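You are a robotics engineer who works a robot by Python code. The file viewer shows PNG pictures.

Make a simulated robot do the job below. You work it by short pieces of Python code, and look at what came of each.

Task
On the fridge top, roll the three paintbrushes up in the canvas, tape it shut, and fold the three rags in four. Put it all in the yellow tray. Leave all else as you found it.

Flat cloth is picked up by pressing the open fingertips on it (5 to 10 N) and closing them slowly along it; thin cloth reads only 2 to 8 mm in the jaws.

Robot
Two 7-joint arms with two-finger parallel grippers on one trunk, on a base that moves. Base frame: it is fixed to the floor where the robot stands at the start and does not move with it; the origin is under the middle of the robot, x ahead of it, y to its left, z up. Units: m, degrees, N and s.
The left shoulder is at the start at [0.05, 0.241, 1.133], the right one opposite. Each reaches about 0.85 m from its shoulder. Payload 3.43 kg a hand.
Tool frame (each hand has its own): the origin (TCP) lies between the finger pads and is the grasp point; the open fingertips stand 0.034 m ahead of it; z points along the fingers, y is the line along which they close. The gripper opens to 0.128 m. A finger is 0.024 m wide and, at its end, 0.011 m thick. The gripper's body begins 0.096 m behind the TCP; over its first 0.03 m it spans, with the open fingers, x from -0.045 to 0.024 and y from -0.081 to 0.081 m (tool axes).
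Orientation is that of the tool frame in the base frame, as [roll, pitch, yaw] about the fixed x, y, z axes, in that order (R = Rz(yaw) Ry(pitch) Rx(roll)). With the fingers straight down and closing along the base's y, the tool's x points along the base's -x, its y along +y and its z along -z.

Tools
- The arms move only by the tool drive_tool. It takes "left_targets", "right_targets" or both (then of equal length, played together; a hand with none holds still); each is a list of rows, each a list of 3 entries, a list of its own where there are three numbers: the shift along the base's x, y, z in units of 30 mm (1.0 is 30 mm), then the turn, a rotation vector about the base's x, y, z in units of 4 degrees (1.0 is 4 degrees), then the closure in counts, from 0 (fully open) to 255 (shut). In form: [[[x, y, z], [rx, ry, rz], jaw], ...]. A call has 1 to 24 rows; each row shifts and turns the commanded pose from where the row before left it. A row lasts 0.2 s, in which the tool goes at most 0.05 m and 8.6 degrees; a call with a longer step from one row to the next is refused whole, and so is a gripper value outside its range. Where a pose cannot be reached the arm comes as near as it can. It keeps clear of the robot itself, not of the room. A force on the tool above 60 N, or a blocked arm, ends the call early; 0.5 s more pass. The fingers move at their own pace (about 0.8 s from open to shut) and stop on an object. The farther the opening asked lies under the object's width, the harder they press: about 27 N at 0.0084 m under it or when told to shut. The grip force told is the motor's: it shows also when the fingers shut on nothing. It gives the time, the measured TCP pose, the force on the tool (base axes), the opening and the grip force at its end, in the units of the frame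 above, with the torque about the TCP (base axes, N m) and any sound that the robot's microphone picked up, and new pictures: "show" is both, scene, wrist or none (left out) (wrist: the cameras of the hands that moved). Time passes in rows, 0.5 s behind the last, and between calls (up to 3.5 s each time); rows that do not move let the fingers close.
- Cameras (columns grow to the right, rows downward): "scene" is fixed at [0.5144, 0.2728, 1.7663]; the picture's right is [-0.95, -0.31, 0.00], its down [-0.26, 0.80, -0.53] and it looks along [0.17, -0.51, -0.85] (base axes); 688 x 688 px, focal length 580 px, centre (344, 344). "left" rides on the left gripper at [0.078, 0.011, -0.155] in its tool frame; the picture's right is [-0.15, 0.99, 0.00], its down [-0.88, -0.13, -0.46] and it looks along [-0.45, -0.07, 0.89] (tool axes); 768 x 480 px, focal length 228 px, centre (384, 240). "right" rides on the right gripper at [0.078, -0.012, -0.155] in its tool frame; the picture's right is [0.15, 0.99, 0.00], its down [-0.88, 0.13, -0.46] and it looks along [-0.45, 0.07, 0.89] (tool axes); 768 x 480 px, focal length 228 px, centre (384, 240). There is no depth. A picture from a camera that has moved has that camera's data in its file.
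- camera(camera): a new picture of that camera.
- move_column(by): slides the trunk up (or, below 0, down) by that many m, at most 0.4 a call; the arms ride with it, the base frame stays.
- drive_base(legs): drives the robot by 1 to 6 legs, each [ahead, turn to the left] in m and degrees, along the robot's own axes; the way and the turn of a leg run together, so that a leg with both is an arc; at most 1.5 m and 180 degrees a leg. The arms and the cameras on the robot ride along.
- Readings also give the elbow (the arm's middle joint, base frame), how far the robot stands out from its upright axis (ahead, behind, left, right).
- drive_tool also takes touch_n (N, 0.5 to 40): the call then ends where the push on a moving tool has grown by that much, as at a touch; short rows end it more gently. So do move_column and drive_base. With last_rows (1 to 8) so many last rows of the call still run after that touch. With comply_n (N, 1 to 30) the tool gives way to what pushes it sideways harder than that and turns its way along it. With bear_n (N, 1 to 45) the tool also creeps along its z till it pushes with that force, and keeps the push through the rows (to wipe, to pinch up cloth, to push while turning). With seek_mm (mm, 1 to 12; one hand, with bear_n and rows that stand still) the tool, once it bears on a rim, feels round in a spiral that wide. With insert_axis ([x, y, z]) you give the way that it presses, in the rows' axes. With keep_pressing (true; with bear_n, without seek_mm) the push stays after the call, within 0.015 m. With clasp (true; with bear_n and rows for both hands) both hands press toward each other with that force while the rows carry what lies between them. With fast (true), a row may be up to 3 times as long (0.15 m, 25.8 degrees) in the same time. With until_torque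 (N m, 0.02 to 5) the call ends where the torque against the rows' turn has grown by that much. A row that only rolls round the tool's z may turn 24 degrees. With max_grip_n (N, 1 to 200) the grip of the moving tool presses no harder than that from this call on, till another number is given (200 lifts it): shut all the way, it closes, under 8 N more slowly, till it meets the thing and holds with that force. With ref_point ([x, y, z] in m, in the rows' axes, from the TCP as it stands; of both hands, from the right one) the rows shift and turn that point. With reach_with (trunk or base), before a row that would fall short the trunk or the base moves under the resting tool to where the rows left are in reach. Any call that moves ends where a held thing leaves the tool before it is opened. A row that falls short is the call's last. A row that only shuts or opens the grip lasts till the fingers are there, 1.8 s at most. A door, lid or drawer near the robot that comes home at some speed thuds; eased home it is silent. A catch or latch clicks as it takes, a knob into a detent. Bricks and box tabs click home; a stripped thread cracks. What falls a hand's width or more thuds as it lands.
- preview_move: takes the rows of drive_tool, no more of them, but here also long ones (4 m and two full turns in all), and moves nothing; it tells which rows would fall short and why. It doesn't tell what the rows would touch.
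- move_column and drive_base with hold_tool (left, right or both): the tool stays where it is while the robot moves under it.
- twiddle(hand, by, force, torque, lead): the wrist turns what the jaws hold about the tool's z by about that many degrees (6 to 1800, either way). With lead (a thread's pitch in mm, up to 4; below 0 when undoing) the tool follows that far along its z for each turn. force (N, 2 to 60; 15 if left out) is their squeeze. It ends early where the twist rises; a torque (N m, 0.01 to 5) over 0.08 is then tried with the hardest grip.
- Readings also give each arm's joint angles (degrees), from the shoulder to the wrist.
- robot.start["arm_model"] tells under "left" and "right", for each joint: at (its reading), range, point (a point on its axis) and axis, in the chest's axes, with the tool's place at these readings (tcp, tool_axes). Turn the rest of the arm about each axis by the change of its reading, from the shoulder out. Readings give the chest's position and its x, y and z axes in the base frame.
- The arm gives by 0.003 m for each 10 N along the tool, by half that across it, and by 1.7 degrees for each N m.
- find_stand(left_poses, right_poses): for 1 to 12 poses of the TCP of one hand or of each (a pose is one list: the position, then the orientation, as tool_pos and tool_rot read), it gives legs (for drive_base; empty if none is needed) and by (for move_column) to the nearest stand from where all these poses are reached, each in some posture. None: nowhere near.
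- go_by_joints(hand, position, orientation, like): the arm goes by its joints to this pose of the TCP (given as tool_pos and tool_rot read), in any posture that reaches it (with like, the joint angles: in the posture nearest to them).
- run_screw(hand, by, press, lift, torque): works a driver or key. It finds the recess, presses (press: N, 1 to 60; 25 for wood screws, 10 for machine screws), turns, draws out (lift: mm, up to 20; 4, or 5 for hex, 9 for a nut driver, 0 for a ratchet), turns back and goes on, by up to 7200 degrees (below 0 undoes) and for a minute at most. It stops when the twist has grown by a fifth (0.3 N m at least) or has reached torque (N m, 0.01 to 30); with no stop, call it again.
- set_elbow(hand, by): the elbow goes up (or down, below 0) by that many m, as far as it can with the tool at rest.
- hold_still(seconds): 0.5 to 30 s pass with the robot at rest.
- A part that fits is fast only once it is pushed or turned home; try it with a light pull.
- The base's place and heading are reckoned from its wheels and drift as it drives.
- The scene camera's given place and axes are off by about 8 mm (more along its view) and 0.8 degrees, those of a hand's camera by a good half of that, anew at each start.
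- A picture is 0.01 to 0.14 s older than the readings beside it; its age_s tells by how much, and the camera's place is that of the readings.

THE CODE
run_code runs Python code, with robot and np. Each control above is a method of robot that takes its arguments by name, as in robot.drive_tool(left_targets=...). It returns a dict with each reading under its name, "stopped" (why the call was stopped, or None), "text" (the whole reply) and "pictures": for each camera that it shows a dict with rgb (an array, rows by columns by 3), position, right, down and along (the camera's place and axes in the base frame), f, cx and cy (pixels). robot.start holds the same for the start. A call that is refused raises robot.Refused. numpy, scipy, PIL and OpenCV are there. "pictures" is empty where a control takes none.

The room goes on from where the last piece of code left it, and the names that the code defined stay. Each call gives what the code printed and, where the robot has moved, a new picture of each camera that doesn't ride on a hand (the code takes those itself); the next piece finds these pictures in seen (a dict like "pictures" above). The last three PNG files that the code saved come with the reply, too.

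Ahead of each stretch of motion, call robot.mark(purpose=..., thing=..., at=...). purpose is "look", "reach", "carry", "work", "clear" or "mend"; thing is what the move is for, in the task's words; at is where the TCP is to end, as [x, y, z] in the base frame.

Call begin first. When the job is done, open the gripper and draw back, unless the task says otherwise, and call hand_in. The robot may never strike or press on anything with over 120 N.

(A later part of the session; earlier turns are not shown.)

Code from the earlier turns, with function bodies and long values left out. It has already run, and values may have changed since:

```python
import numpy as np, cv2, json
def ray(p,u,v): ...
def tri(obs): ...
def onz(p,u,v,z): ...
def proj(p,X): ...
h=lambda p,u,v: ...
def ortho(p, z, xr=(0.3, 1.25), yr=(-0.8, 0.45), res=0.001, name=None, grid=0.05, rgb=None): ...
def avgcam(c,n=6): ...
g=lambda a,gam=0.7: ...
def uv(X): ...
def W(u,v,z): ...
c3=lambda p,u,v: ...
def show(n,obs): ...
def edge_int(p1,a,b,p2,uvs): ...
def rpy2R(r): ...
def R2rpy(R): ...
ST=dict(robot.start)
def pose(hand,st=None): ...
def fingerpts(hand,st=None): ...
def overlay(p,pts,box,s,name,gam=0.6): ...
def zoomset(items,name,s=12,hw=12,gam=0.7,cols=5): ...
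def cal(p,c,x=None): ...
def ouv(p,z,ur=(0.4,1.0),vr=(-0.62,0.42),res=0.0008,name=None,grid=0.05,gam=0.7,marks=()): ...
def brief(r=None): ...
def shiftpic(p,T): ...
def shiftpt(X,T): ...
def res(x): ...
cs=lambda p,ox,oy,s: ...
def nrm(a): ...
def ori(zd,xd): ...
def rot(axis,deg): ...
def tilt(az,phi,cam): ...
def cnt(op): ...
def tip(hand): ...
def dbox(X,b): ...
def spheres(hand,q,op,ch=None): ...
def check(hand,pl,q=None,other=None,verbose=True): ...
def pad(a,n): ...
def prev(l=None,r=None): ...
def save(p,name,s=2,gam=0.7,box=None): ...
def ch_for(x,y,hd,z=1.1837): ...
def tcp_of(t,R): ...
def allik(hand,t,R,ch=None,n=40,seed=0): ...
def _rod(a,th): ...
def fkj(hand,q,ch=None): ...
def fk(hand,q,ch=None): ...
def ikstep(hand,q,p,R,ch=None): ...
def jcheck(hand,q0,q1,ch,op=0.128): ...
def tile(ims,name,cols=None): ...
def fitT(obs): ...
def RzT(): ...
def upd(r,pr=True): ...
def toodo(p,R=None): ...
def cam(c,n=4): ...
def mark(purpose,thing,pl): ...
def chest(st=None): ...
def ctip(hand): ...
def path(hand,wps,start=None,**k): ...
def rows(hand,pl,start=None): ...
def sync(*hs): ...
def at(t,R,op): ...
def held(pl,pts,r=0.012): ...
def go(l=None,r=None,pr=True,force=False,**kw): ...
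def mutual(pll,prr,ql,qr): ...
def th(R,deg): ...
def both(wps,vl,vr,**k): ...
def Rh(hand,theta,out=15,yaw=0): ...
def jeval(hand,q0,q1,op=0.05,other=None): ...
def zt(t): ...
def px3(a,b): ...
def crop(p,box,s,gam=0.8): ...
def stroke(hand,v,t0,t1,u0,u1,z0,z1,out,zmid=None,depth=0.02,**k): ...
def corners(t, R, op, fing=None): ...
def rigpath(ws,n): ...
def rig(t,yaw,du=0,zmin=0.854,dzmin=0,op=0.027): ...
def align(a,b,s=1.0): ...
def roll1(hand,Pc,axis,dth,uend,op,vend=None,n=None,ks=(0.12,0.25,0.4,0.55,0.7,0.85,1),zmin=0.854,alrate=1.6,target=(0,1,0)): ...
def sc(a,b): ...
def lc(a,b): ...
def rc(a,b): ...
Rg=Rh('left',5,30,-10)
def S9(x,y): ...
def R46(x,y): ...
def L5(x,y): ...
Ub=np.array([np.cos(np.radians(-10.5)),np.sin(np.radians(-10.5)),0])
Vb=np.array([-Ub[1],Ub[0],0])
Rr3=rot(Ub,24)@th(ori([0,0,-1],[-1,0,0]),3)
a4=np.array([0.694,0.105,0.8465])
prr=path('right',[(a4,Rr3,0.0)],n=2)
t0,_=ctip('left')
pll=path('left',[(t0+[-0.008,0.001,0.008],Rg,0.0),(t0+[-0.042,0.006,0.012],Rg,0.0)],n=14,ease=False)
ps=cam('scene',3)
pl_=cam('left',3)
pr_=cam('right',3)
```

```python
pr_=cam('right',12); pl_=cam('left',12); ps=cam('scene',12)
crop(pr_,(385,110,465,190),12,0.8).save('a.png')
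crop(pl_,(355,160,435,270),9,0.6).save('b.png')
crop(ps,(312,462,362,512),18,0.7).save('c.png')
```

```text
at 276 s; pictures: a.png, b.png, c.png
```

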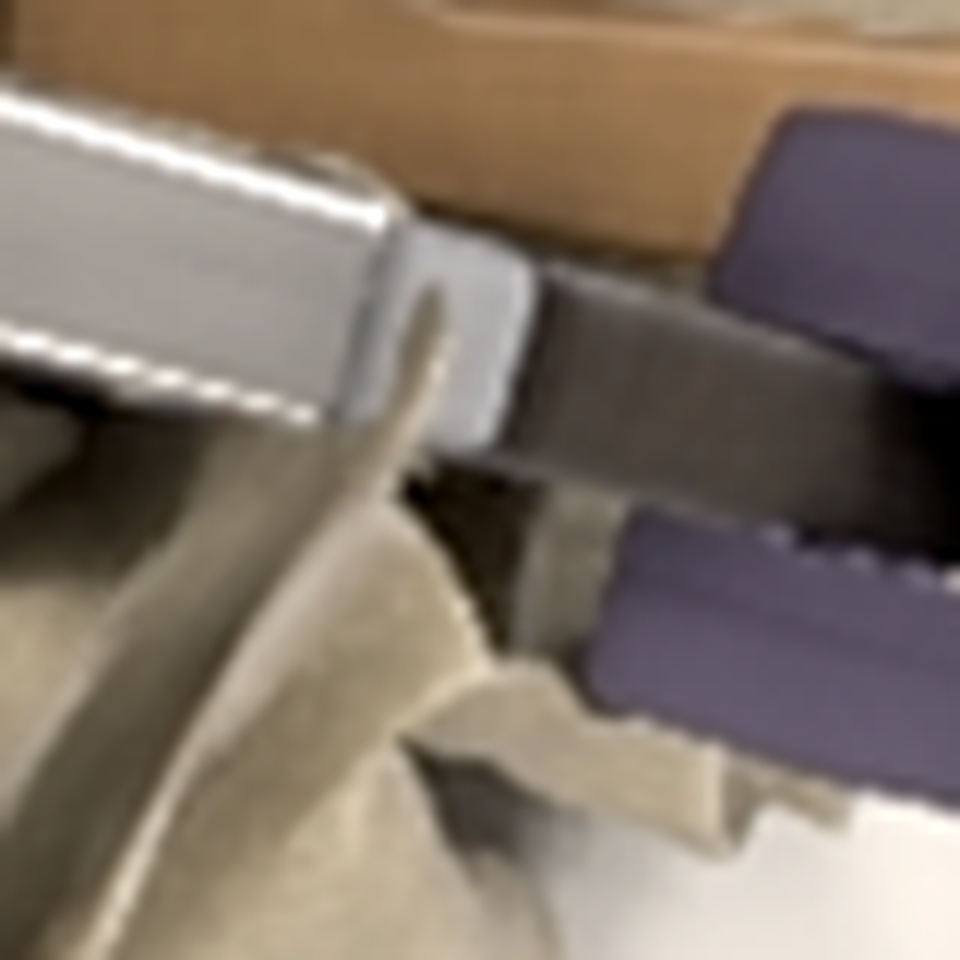

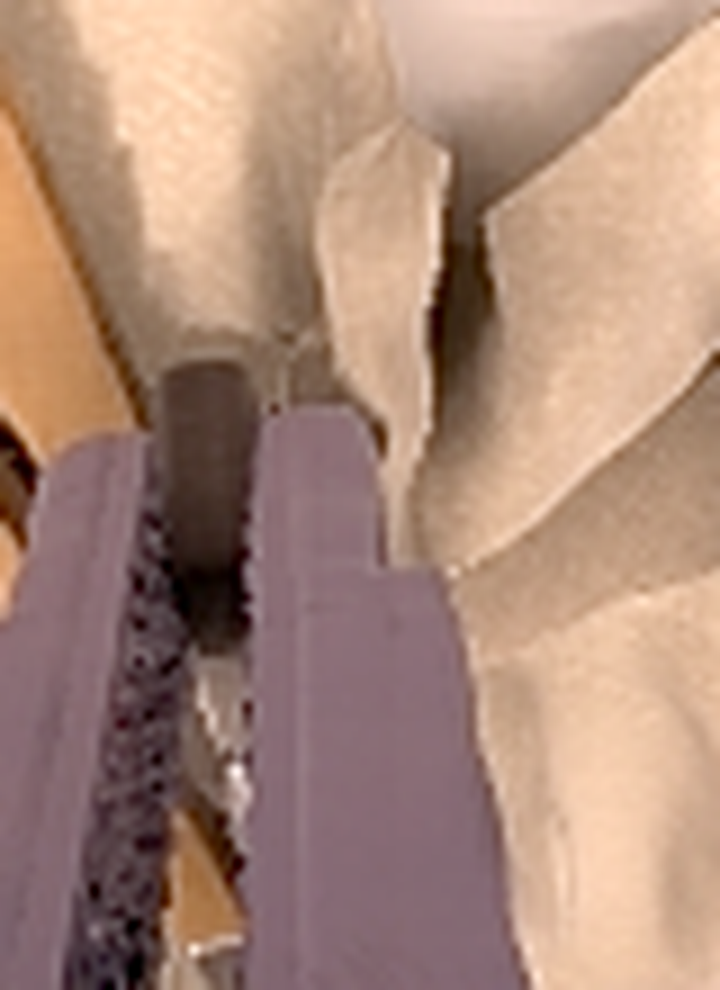

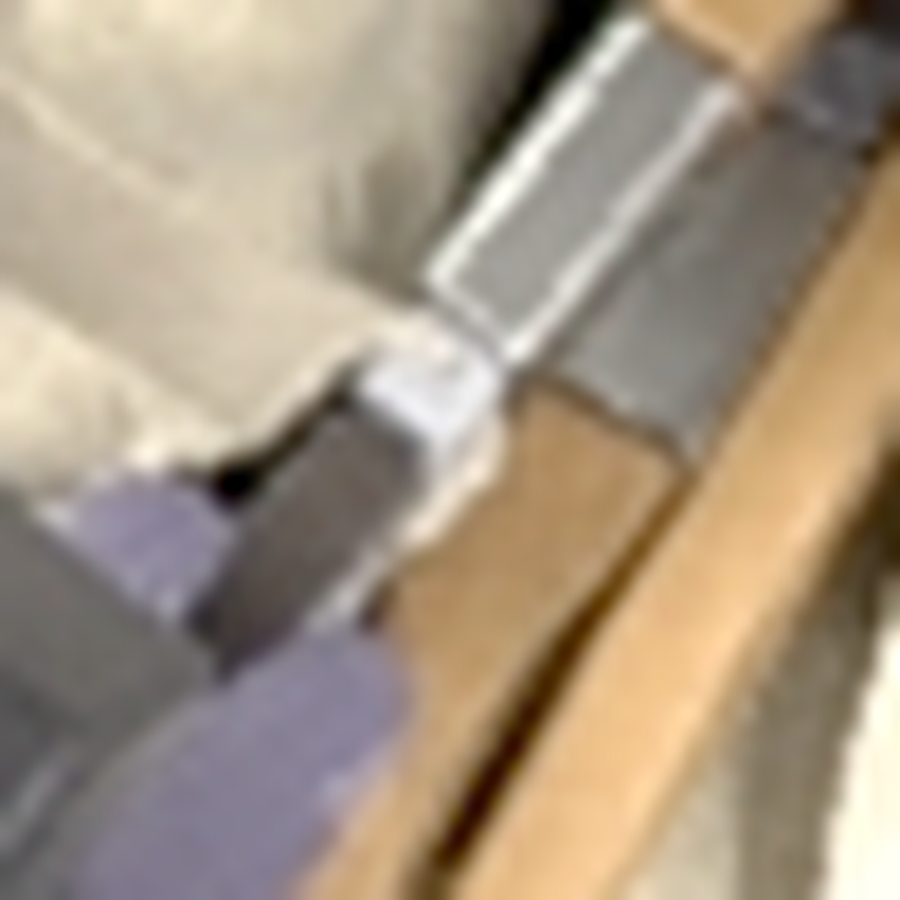

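```python
sync('left')
t0,Rl0=ctip('left')
axb=0.19*Ub+0.98*Vb
def lpose(c,dth):
    R=rot(axb,-dth)@Rg
    off0=np.array([0.005,0.026,-0.004]) # band centre -> tip, uv
    ob=off0[0]*Ub+off0[1]*Vb+np.array([0,0,off0[2]])
    ob=rot(axb,-dth)@ob
    return np.array(c)+[ob@Ub,ob@Vb,ob[2]],R
tA,RA=lpose([0.630,0.112,0.889],52)
pll=path('left',[(tA,RA,0.0)],n=9)
prr=[at(*ctip('right'),0.0)]*len(pll)
ql=check('left',pll); qr=check('right',prr); mutual(pll,prr,ql,qr)
print(tA,np.round(corners(tA,RA,0.009),3).tolist())
```

```text
left 9 rows err 0.0 q_end [59, 60, -88, 107, 111, -6, -110] elb [0.29 0.53 1.09] wrist [0.49 0.33 0.99]
   near: {'fridge': (0.02, 'body', 8), 'pegs': (0.015, 'cam', 8), 'roll': (0.002, 'fing', 8)}
right 9 rows err 0.0 q_end [87, 11, -102, 66, 100, -53, 56] elb [ 0.49 -0.24  1.16] wrist [ 0.66 -0.    1.09]
   near: {'fridge': (0.041, 'fing', 0), 'roll': (0.013, 'fing', 8)}
   mutual (0.064, 'body', 'body', 0)
[0.63967307 0.13616184 0.88270421] [[0.63, 0.128, 0.884], [0.624, 0.128, 0.875], [0.606, 0.147, 0.88], [0.644, 0.144, 0.874], [0.638, 0.145, 0.865], [0.62, 0.164, 0.87], [0.635, 0.128, 0.891], [0.641, 0.128, 0.9], [0.63, 0.147, 0.916], [0.649, 0.144, 0.882], [0.656, 0.144, 0.891], [0.645, 0.163, 0.906]]
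at 276 s; pictures: none, as the robot has not moved
```

```python
tA,RA=lpose([0.631,0.112,0.892],50)
pll=path('left',[(tA,RA,0.0)],n=9)
mark('mend','wide paintbrush caught in the canvas',pll)
go(l=pll)
pr_=cam('right',4); crop(pr_,(260,30,520,230),4.6,0.8).save('a.png')
tB,RB=lpose([0.600,0.116,0.916],50)
pll=path('left',[(tB,RB,0.0)],n=12,ease=False)
mark('mend','wide paintbrush caught in the canvas',pll)
go(l=pll,touch_n=22)
ps=cam('scene',3); pl_=cam('left',3); pr_=cam('right',3)
crop(pr_,(260,10,520,210),4.6,0.8).save('b.png')
crop(pl_,(280,150,520,330),5,0.8).save('c.png')
```

```text
left tip [0.6339 0.1373 0.8831] z [ 0.52 -0.72 -0.45] x [ 0.6   0.69 -0.41] open 0.0089 g 26.5 F [ 3.   2.  -0.5] elb [0.3  0.53 1.12] q [69, 60, -98, 108, 110, -8, -104]
right tip [0.6916 0.1083 0.8566] z [ 0.12  0.41 -0.9 ] x [-0.99  0.04 -0.11] open 0.0022 g 4.7 F [-7.8 -0.5 18.1] elb [ 0.49 -0.24  1.16] q [87, 12, -102, 67, 100, -53, 56]
t 278.2 chest [ 0.118  -0.0014  1.1827]
  > left joints allow a turn about the tool's z of: [80.0, -320.0]
  > stops so far: 1
left tip [0.6072 0.1422 0.9068] z [ 0.53 -0.72 -0.45] x [ 0.6   0.69 -0.41] open 0.0092 g 27.1 F [11.8 -0.8 -7.7] elb [0.29 0.54 1.16] q [87, 63, -118, 116, 110, 0, -98]
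right tip [0.6879 0.1105 0.8569] z [ 0.11  0.42 -0.9 ] x [-0.99  0.03 -0.1 ] open 0.0024 g 4.7 F [-13.3   1.4  19.2] elb [ 0.49 -0.24  1.16] q [87, 12, -101, 67, 101, -54, 56]
t 281.1 chest [ 0.1184 -0.0014  1.1829]
  > left joints allow a turn about the tool's z of: [340.0, -320.0]
  > stops so far: 1
at 281 s; pictures: scene, a.png, b.png, c.png
```

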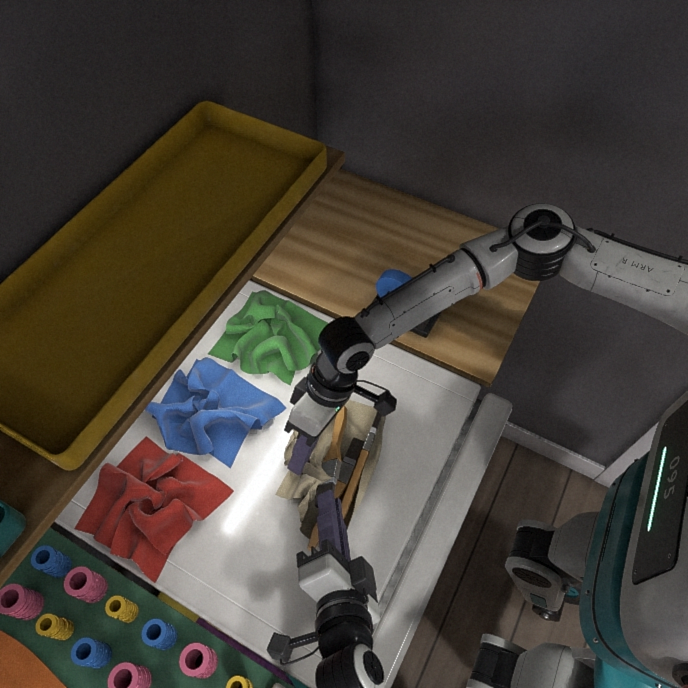

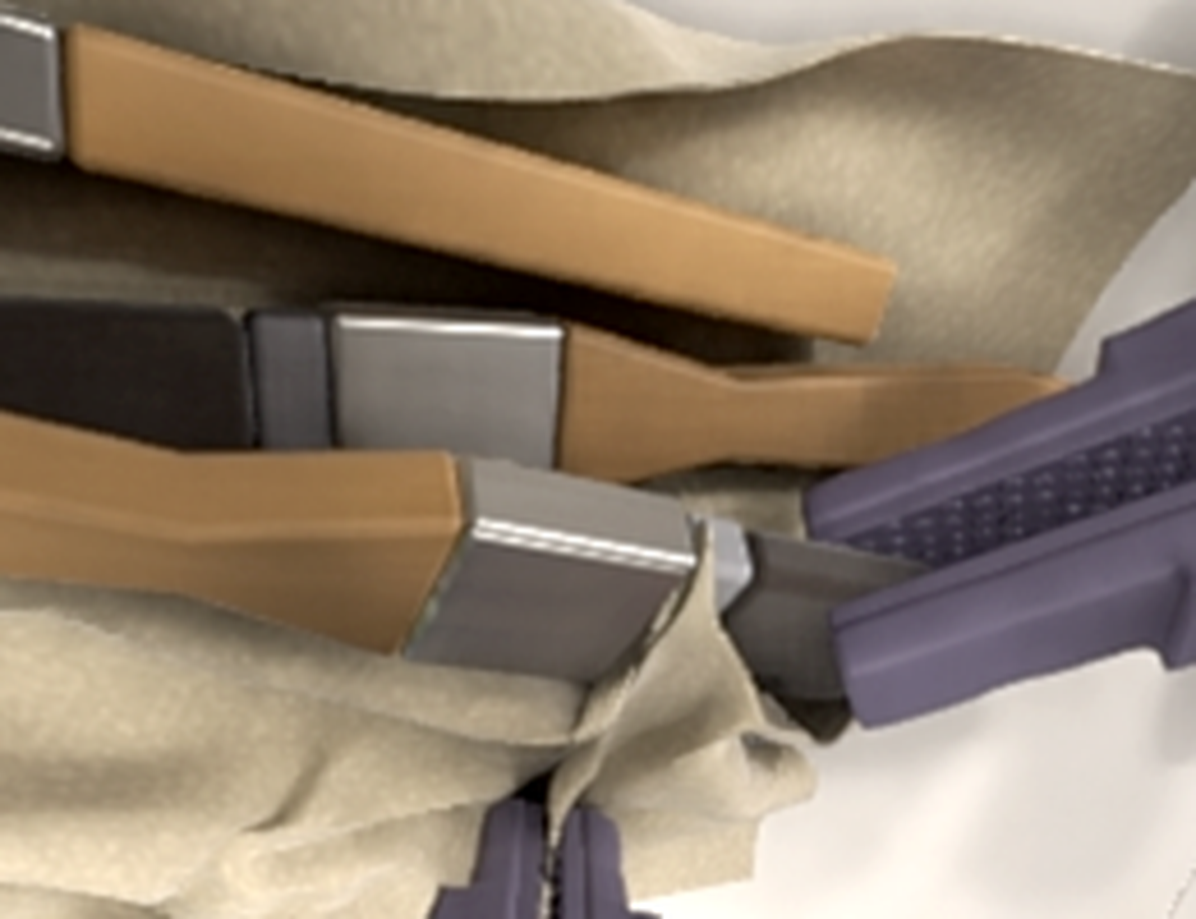

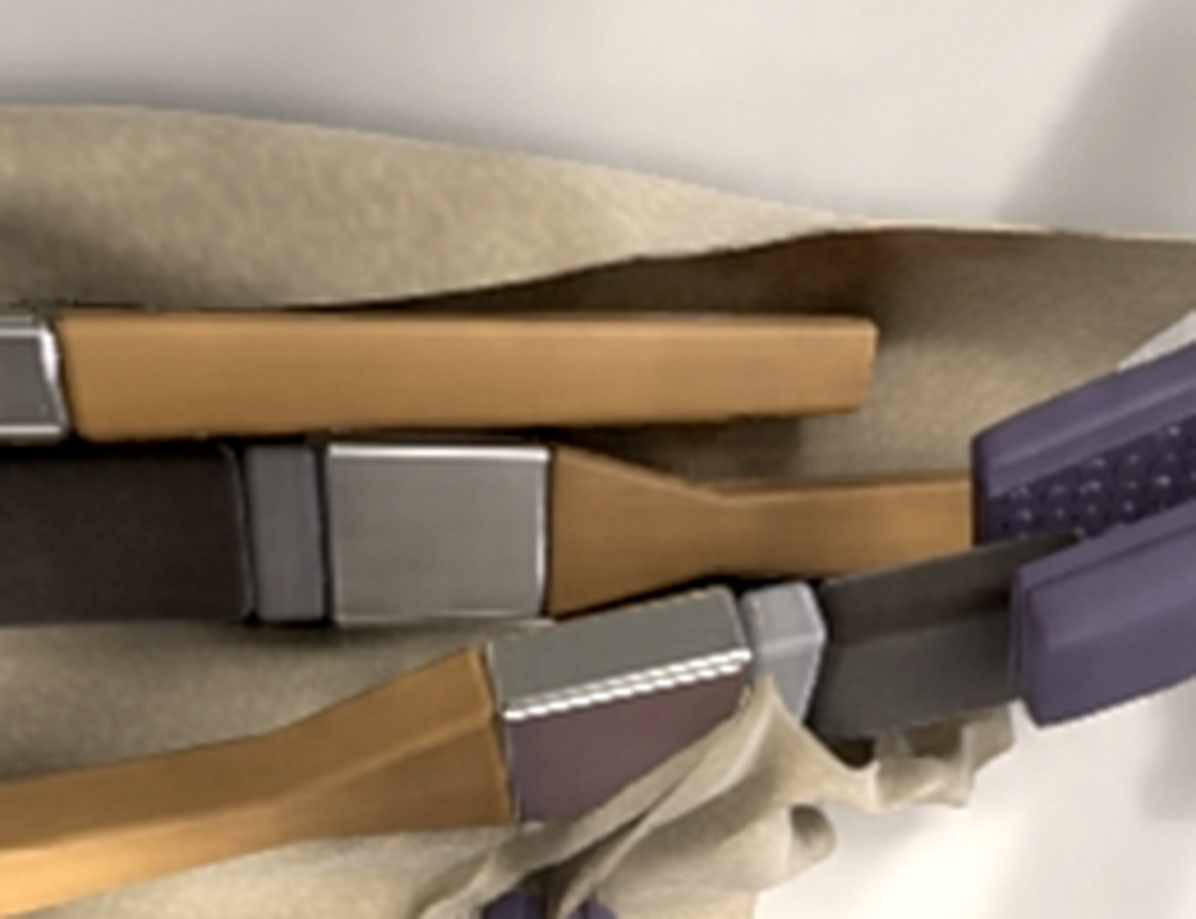

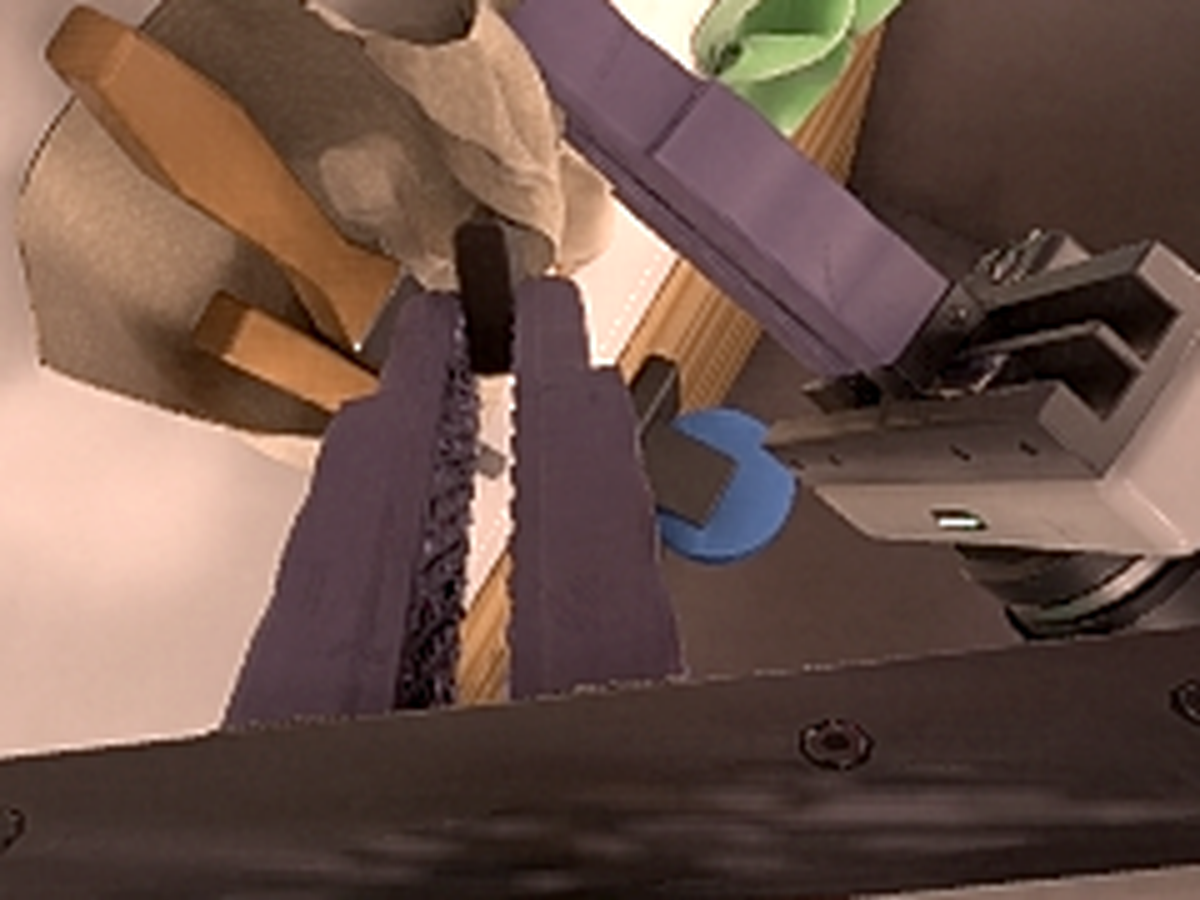

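```python
pr_=cam('right',10); pl_=cam('left',10); ps=cam('scene',10)
crop(pr_,(340,110,500,230),7,0.8).save('a.png')
save(pr_,'b.png',1.5,0.8)
crop(ps,(265,390,395,530),7,0.7).save('c.png')
```

```text
at 285 s; pictures: a.png, b.png, c.png
```

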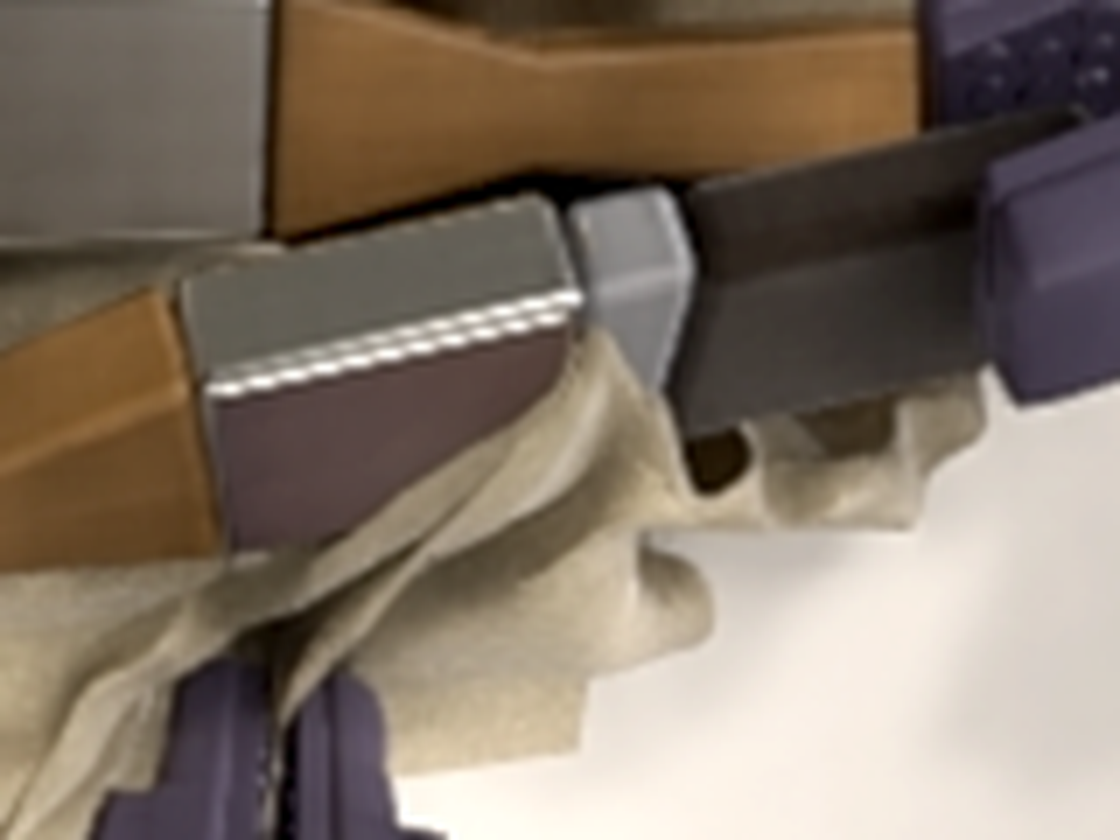

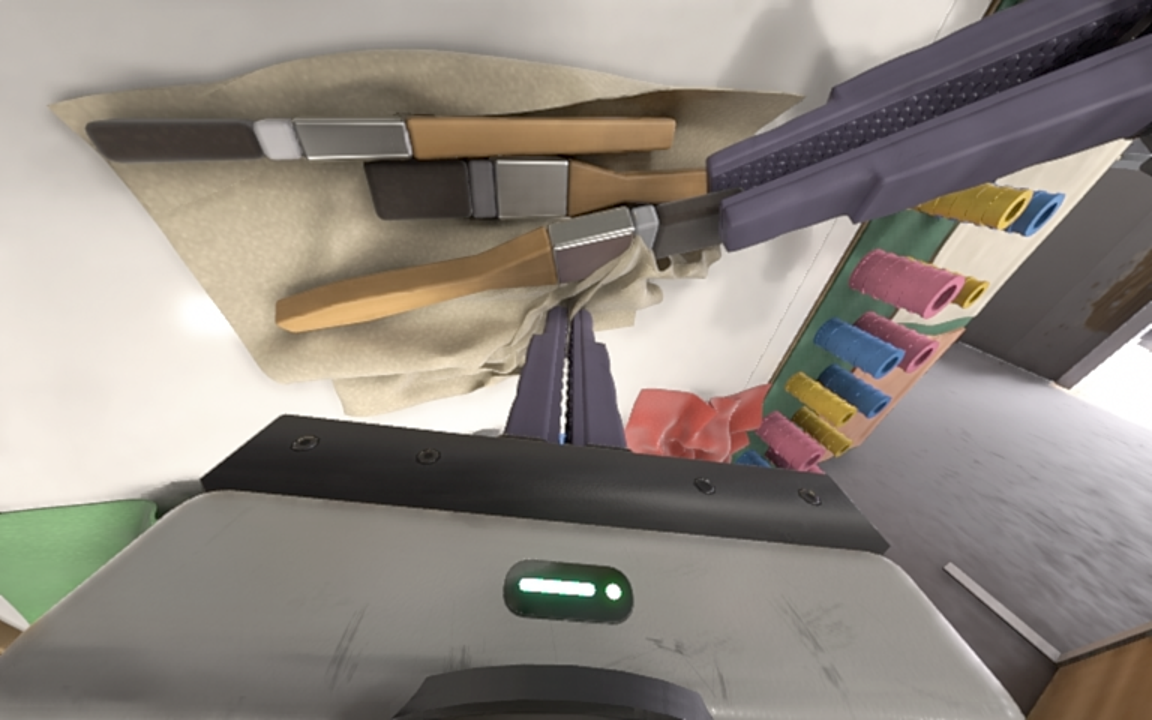

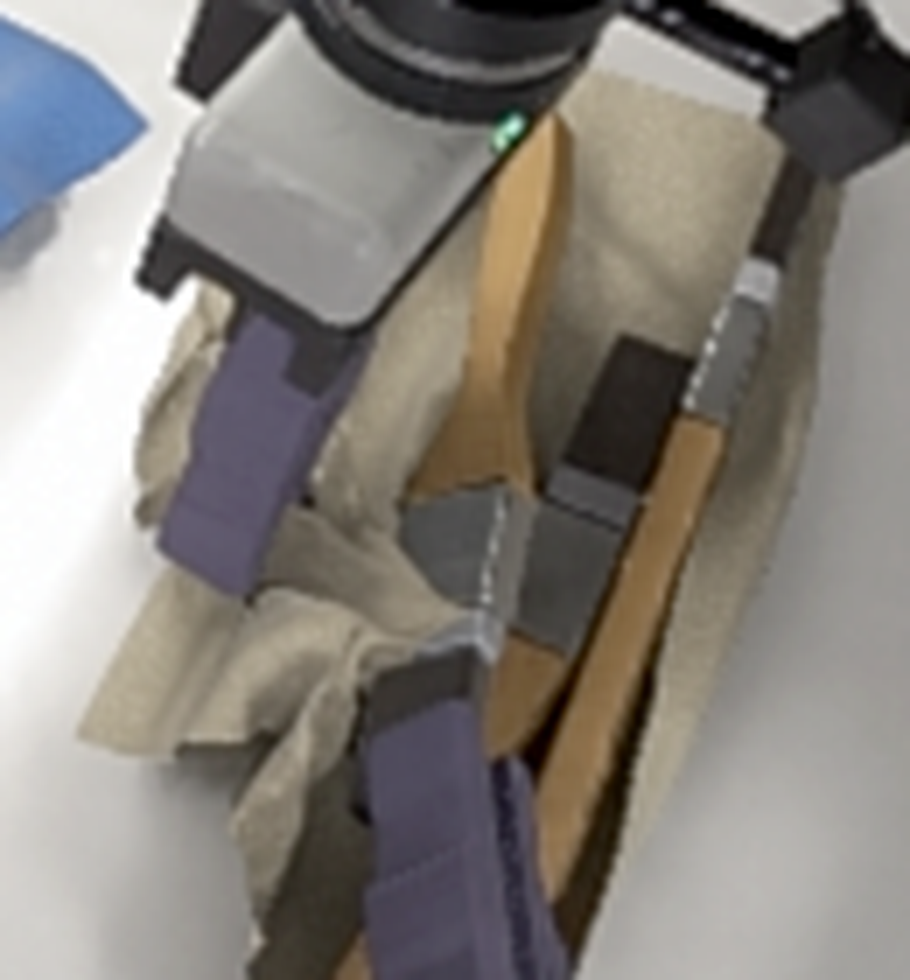

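```python
show('handle end',[(pr_,184.5,211),(ps,343.8,406)])
show('fer top L (far face)',[(pr_,340+580/7-.5,110+298/7-.5),(ps,265+484/7-.5,390+612/7-.5)])
show('fer top R (far face)',[(pr_,340+208/7-.5,110+388/7-.5),(ps,265+505/7-.5,390+486/7-.5)])
show('fer low R (far face)',[(pr_,340+228/7-.5,110+552/7-.5),(ps,265+402/7-.5,390+510/7-.5)])
show('mid brush fer near R',[(pr_,498/1.5-.5,158/1.5-.5),(ps,265+622/7-.5,390+535/7-.5)])
show('edge brush handle end',[(pr_,673/1.5-.5,120/1.5-.5),(pl_,280+205/5-.5,150+345/5-.5)])
print(tip('left'))
```

```text
handle end [ 0.659  -0.1447  0.8553] uv [ 0.6743 -0.0222  0.8553] [0.0005, 0.0005]
fer top L (far face) [ 0.6285 -0.0055  0.9002] uv [0.619  0.1091 0.9002] [0.0006, 0.0006]
fer top R (far face) [ 0.6339 -0.0365  0.8941] uv [0.6299 0.0796 0.8941] [0.0, 0.0]
fer low R (far face) [ 0.6567 -0.0293  0.8776] uv [0.651  0.0909 0.8776] [0.0001, 0.0001]
mid brush fer near R [ 0.6082 -0.0461  0.8594] uv [0.6064 0.0655 0.8594] [0.0006, 0.0006]
edge brush handle end [0.5971 0.0372 0.8578] uv [0.5803 0.1454 0.8578] [0.0004, 0.0004]
(array([0.60719276, 0.14215023, 0.90683516]), array([[ 0.71254443,  0.58570548,  0.38630238],
       [ 0.56827491, -0.15884349, -0.80736137],
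       [-0.41151436,  0.79480679, -0.44602477]]))
at 285 s; pictures: none, as the robot has not moved
```

```python
sync('left')
tl0,Rl0=ctip('left'); tr0,Rr0=ctip('right')
Rg2=Rh('left',3,36,-6)
tgl=np.array([0.664,0.137,0.884])
Rr4=Rh('right',0,20,-6)
prr=path('right',[(tr0+[0,0,0.014],Rr0,0.02),(np.array([0.69,0.07,0.915]),rot([0,0,1],15)@Rr0,0.03),(np.array([0.662,0.060,0.935]),Rr4,0.03)],n=16)
pll=path('left',[(np.array([0.625,0.14,0.905]),Rh('left',35,32,-8),0.0),(tgl,Rg2,0.0)],n=13)
pll=[at(tl0,Rl0,0.0)]*3+pll
ql=check('left',pll); qr=check('right',prr); mutual(pll,prr,ql,qr)
print(Rr0[:,0].round(2),Rr4[:,0].round(2))
print(np.round(qr,0)[::3])
```

```text
left 16 rows err 0.0001 q_end [101, 29, -127, 69, 152, -54, -89] elb [0.42 0.41 1.22] wrist [0.67 0.3  1.1 ]
   near: {'pegs': (0.031, 'cam', 2), 'roll': (0.035, 'fing', 2)}
right 16 rows err 0.0001 q_end [93, 19, -94, 75, 102, -70, -26] elb [ 0.48 -0.28  1.2 ] wrist [ 0.65 -0.03  1.19]
   near: {'roll': (0.019, 'fing', 0)}
   mutual (0.105, 'fing', 'body', 0)
[-0.97  0.22 -0.12] [-0.27 -0.9  -0.34]
[[  88.   12. -102.   67.  100.  -54.   56.]
 [  91.   16.  -96.   66.  108.  -65.   33.]
 [  92.   17.  -95.   68.  107.  -68.   16.]
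 [  92.   18.  -94.   70.  106.  -69.    0.]
 [  93.   18.  -94.   73.  104.  -70.  -15.]
 [  93.   19.  -94.   75.  102.  -70.  -26.]]
at 285 s; pictures: none, as the robot has not moved
```

```python
mark('mend','canvas caught in the wide paintbrush',prr)
go(l=pll,r=prr)
ps=cam('scene',3); pl_=cam('left',3); pr_=cam('right',3)
crop(pr_,(250,120,530,330),4.2,0.8).save('b.png')
crop(pl_,(280,150,520,330),5,0.8).save('c.png')
crop(ps,(265,390,395,530),7,0.7).save('a.png')
```

```text
left tip [0.6589 0.1337 0.8873] z [-0.03 -0.6  -0.8 ] x [ 0.12  0.79 -0.6 ] open 0.0089 g 26.9 F [-2.   0.9  2.5] elb [0.42 0.43 1.2 ] q [95, 32, -115, 71, 140, -57, -83]
right tip [0.6625 0.0594 0.9352] z [ 0.04  0.34 -0.94] x [-0.1  -0.93 -0.35] open 0.0301 g 0.0 F [ 0.5 -0.5  1.4] elb [ 0.48 -0.28  1.2 ] q [93, 19, -94, 76, 102, -70, -26]
t 289.0 chest [ 0.1193 -0.0016  1.1818]
  > left joints allow a turn about the tool's z of: [100.0, -260.0]
  > right joints allow a turn about the tool's z of: [200.0, -140.0]
  > stops so far: 1
at 289 s; pictures: scene, b.png, c.png, a.png
```

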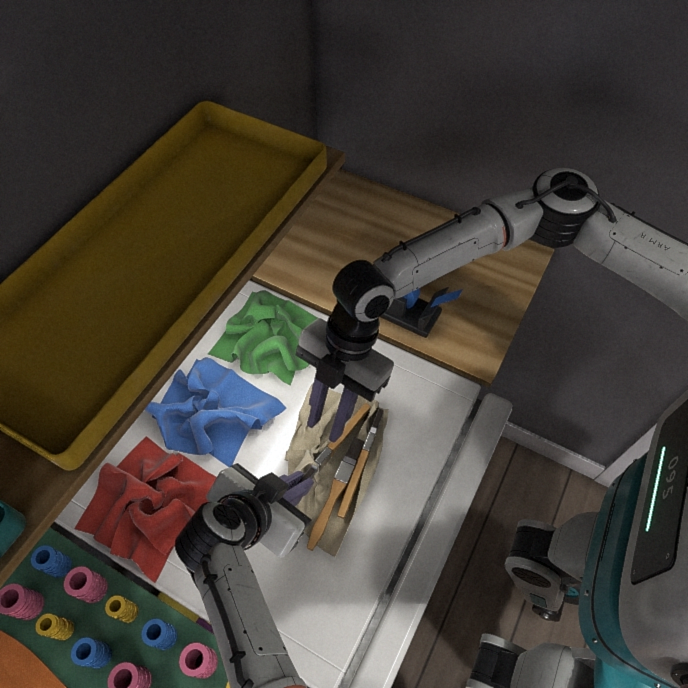

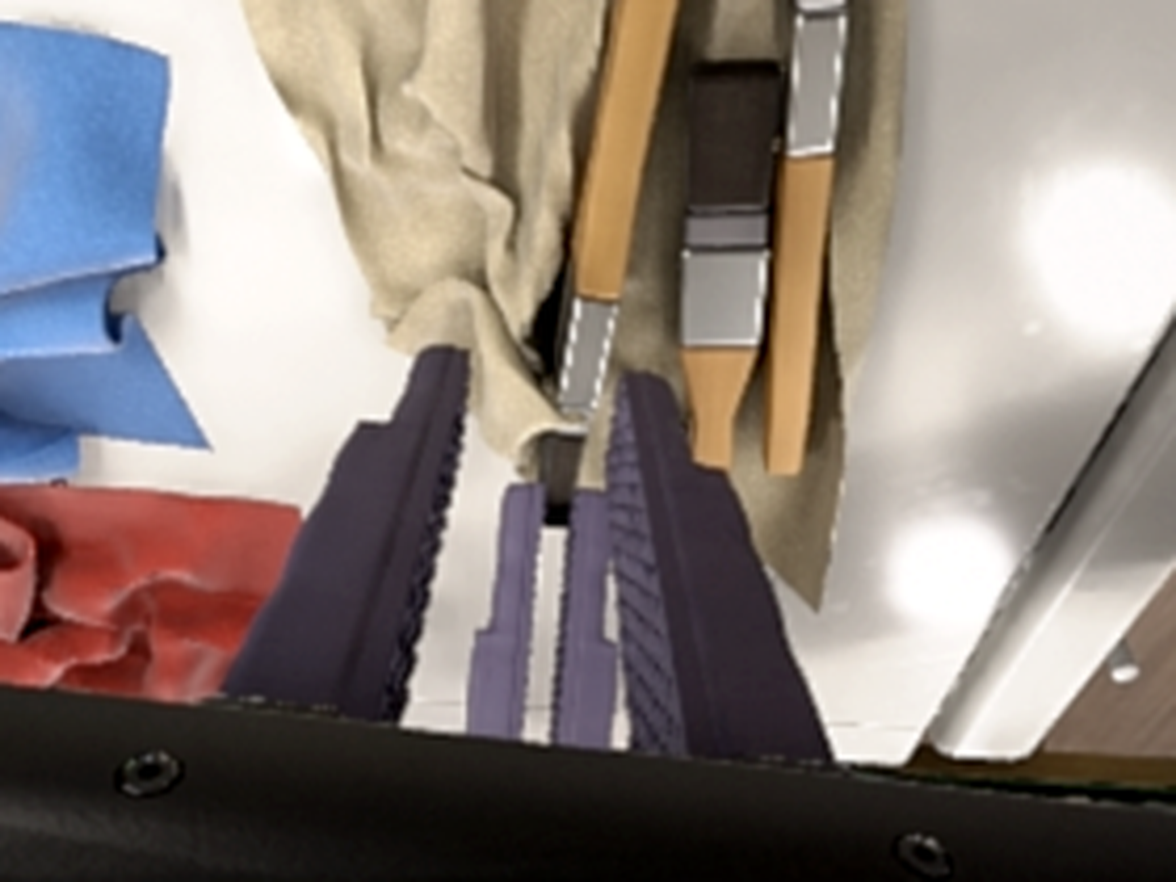

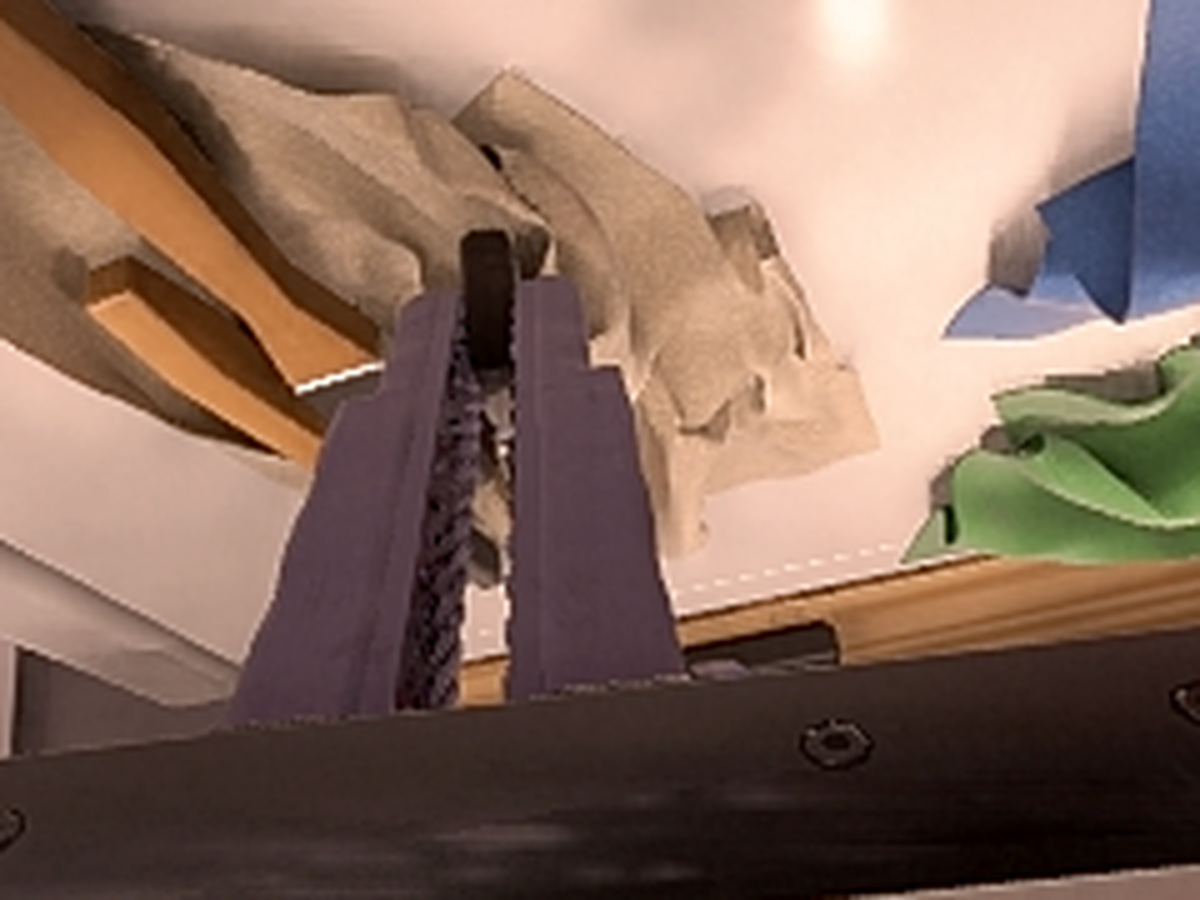

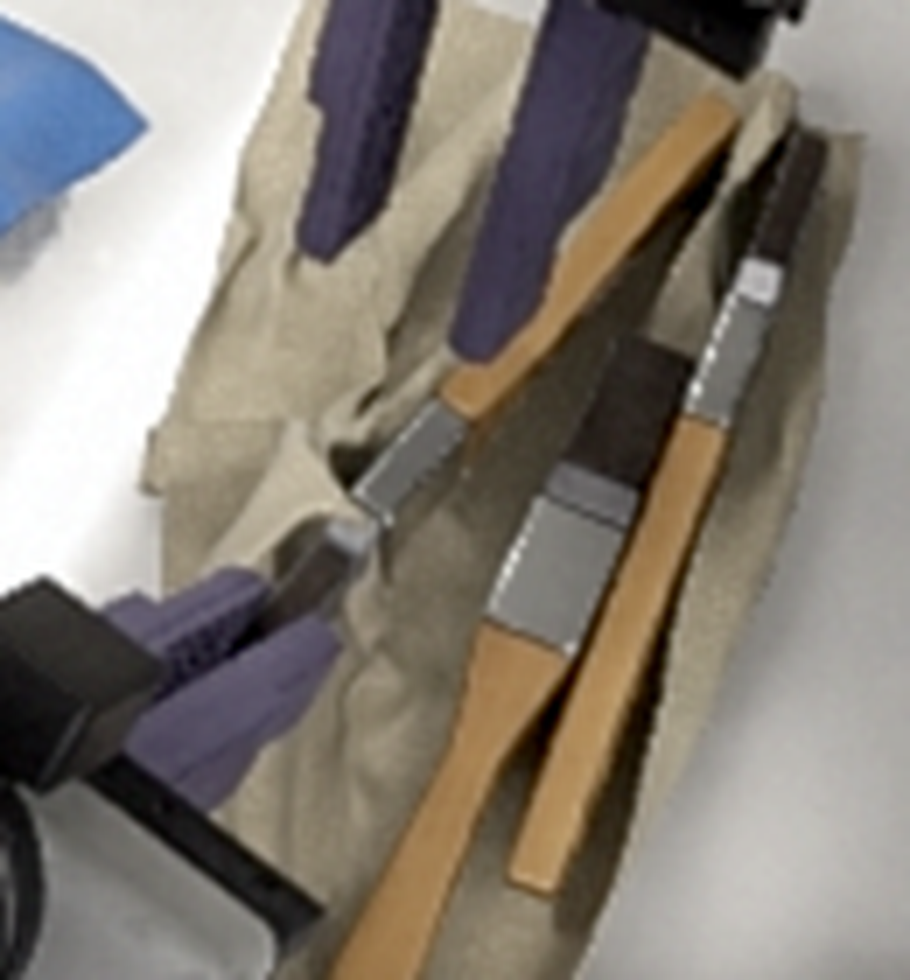

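```python
pr_=cam('right',10); pl_=cam('left',10); ps=cam('scene',10)
crop(pr_,(345,175,425,255),12,0.8).save('a.png')
crop(ps,(290,435,350,495),16,0.7).save('b.png')
def S7(x,y): return (ps,265+x/7-.5,390+y/7-.5)
def R42(x,y): return (pr_,250+x/4.2-.5,120+y/4.2-.5)
show('fer top far R',[S7(438,400),R42(577,297)])
show('fer top near R',[S7(470,420),R42(617,303)])
show('fer top far L',[S7(355,495),R42(560,408)])
show('fer top near L',[S7(385,522),R42(596,412)])
show('mid brush fer far-L',[S7(487,615),R42(684,345)])
show('mid brush fer far-R',[S7(545,500),R42(684,250)])
print(uv(onz(ps,265+722/7,390+100/7,0.865)))
```

```text
fer top far R [ 0.6578 -0.0549  0.8835] uv [0.6568 0.0659 0.8835] [0.001, 0.001]
fer top near R [ 0.6485 -0.0524  0.8842] uv [0.6472 0.0667 0.8842] [0.0004, 0.0004]
fer top far L [ 0.6667 -0.0248  0.8905] uv [0.6601 0.0971 0.8905] [0.0008, 0.0008]
fer top near L [ 0.6578 -0.0213  0.8895] uv [0.6507 0.0989 0.8895] [0.0004, 0.0004]
mid brush fer far-L [ 0.6328 -0.0179  0.8592] uv [0.6255 0.0977 0.8592] [0.0005, 0.0005]
mid brush fer far-R [ 0.6301 -0.0489  0.8576] uv [0.6285 0.0667 0.8576] [0.0013, 0.0013]
[ 0.6372 -0.0419  0.865 ]
at 290 s; pictures: a.png, b.png
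```

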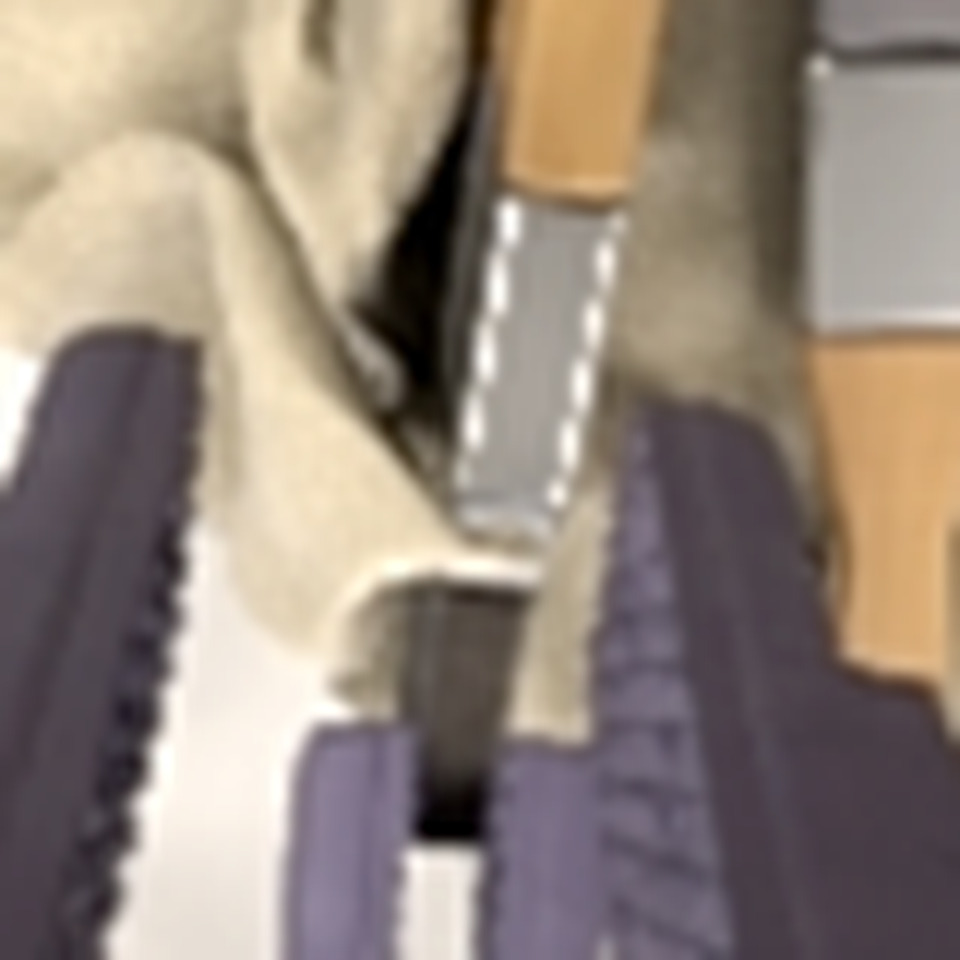

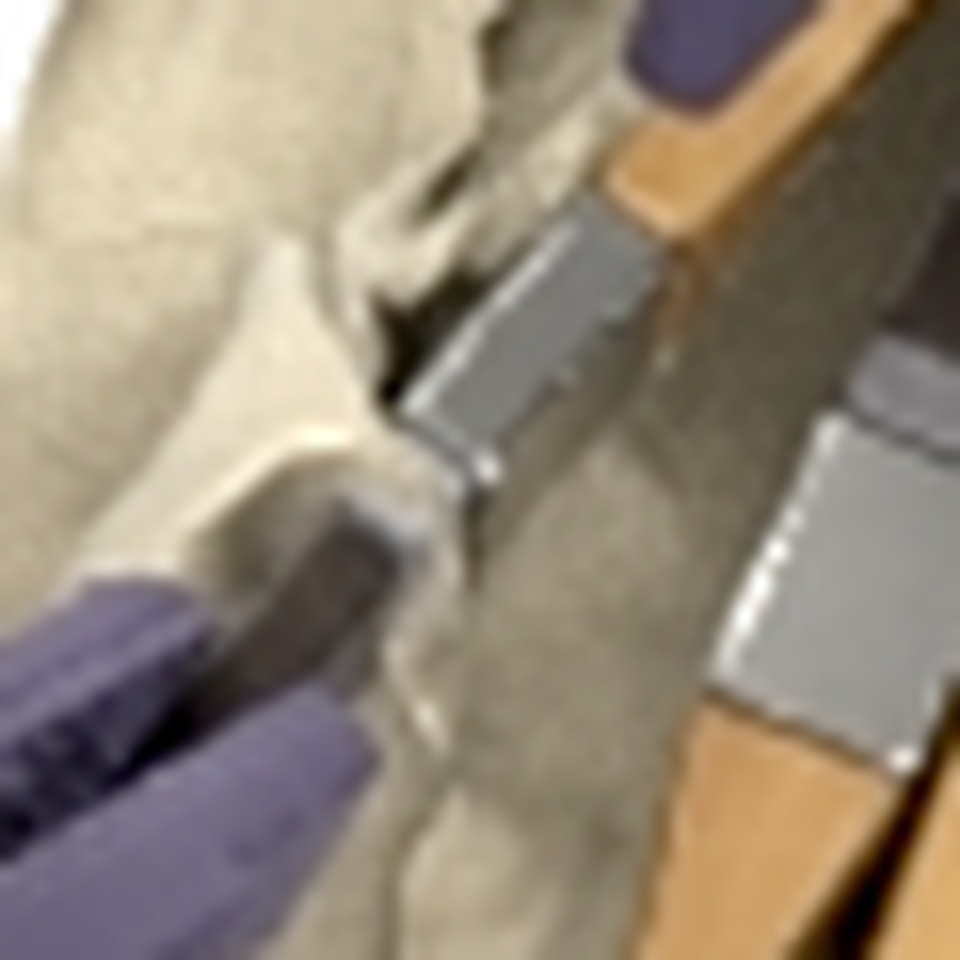

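```python
Rr5=Rh('right',0,14,-7)
b1=np.array([0.6535,0.078,0.900]); b2=np.array([0.6535,0.085,0.8575])
prr=path('right',[(b1,Rr5,0.022),(b2,Rr5,0.021)],n=9)
pll=[at(*ctip('left'),0.0)]*len(prr)
ql=check('left',pll); qr=check('right',prr); mutual(pll,prr,ql,qr)
mark('mend','canvas caught in the wide paintbrush',prr)
go(r=prr[:4],pr=False)
go(r=prr[4:],touch_n=12)
ps=cam('scene',3); pl_=cam('left',3); pr_=cam('right',3)
crop(pr_,(250,120,530,330),4.2,0.8).save('b.png')
crop(pl_,(280,150,520,330),5,0.8).save('c.png')
crop(ps,(265,390,395,530),7,0.7).save('a.png')
```

```text
left 9 rows err 0.0001 q_end [95, 32, -115, 70, 140, -57, -83] elb [0.42 0.43 1.2 ] wrist [0.67 0.3  1.1 ]
   near: {'roll': (0.036, 'fing', 0)}
right 9 rows err 0.0002 q_end [88, 10, -99, 69, 97, -68, -22] elb [ 0.49 -0.23  1.17] wrist [0.65 0.02 1.12]
   near: {'roll': (0.021, 'fing', 8)}
   mutual (0.079, 'fing', 'fing', 6)
left tip [0.6586 0.134  0.8865] z [-0.03 -0.6  -0.8 ] x [ 0.12  0.79 -0.6 ] open 0.0089 g 26.7 F [-1.2  0.6  2. ] elb [0.41 0.43 1.2 ] q [95, 33, -114, 71, 139, -57, -82]
right tip [0.6537 0.0846 0.8579] z [ 0.03  0.24 -0.97] x [-0.12 -0.96 -0.24] open 0.0215 g 0.0 F [-0.5 -1.   2.4] elb [ 0.49 -0.23  1.17] q [88, 10, -99, 69, 97, -67, -22]
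t 293.9 chest [ 0.1192 -0.0014  1.1812]
  > right joints allow a turn about the tool's z of: [210.0, -150.0]
  > stops so far: 1
at 294 s; pictures: scene, b.png, c.png, a.png
```

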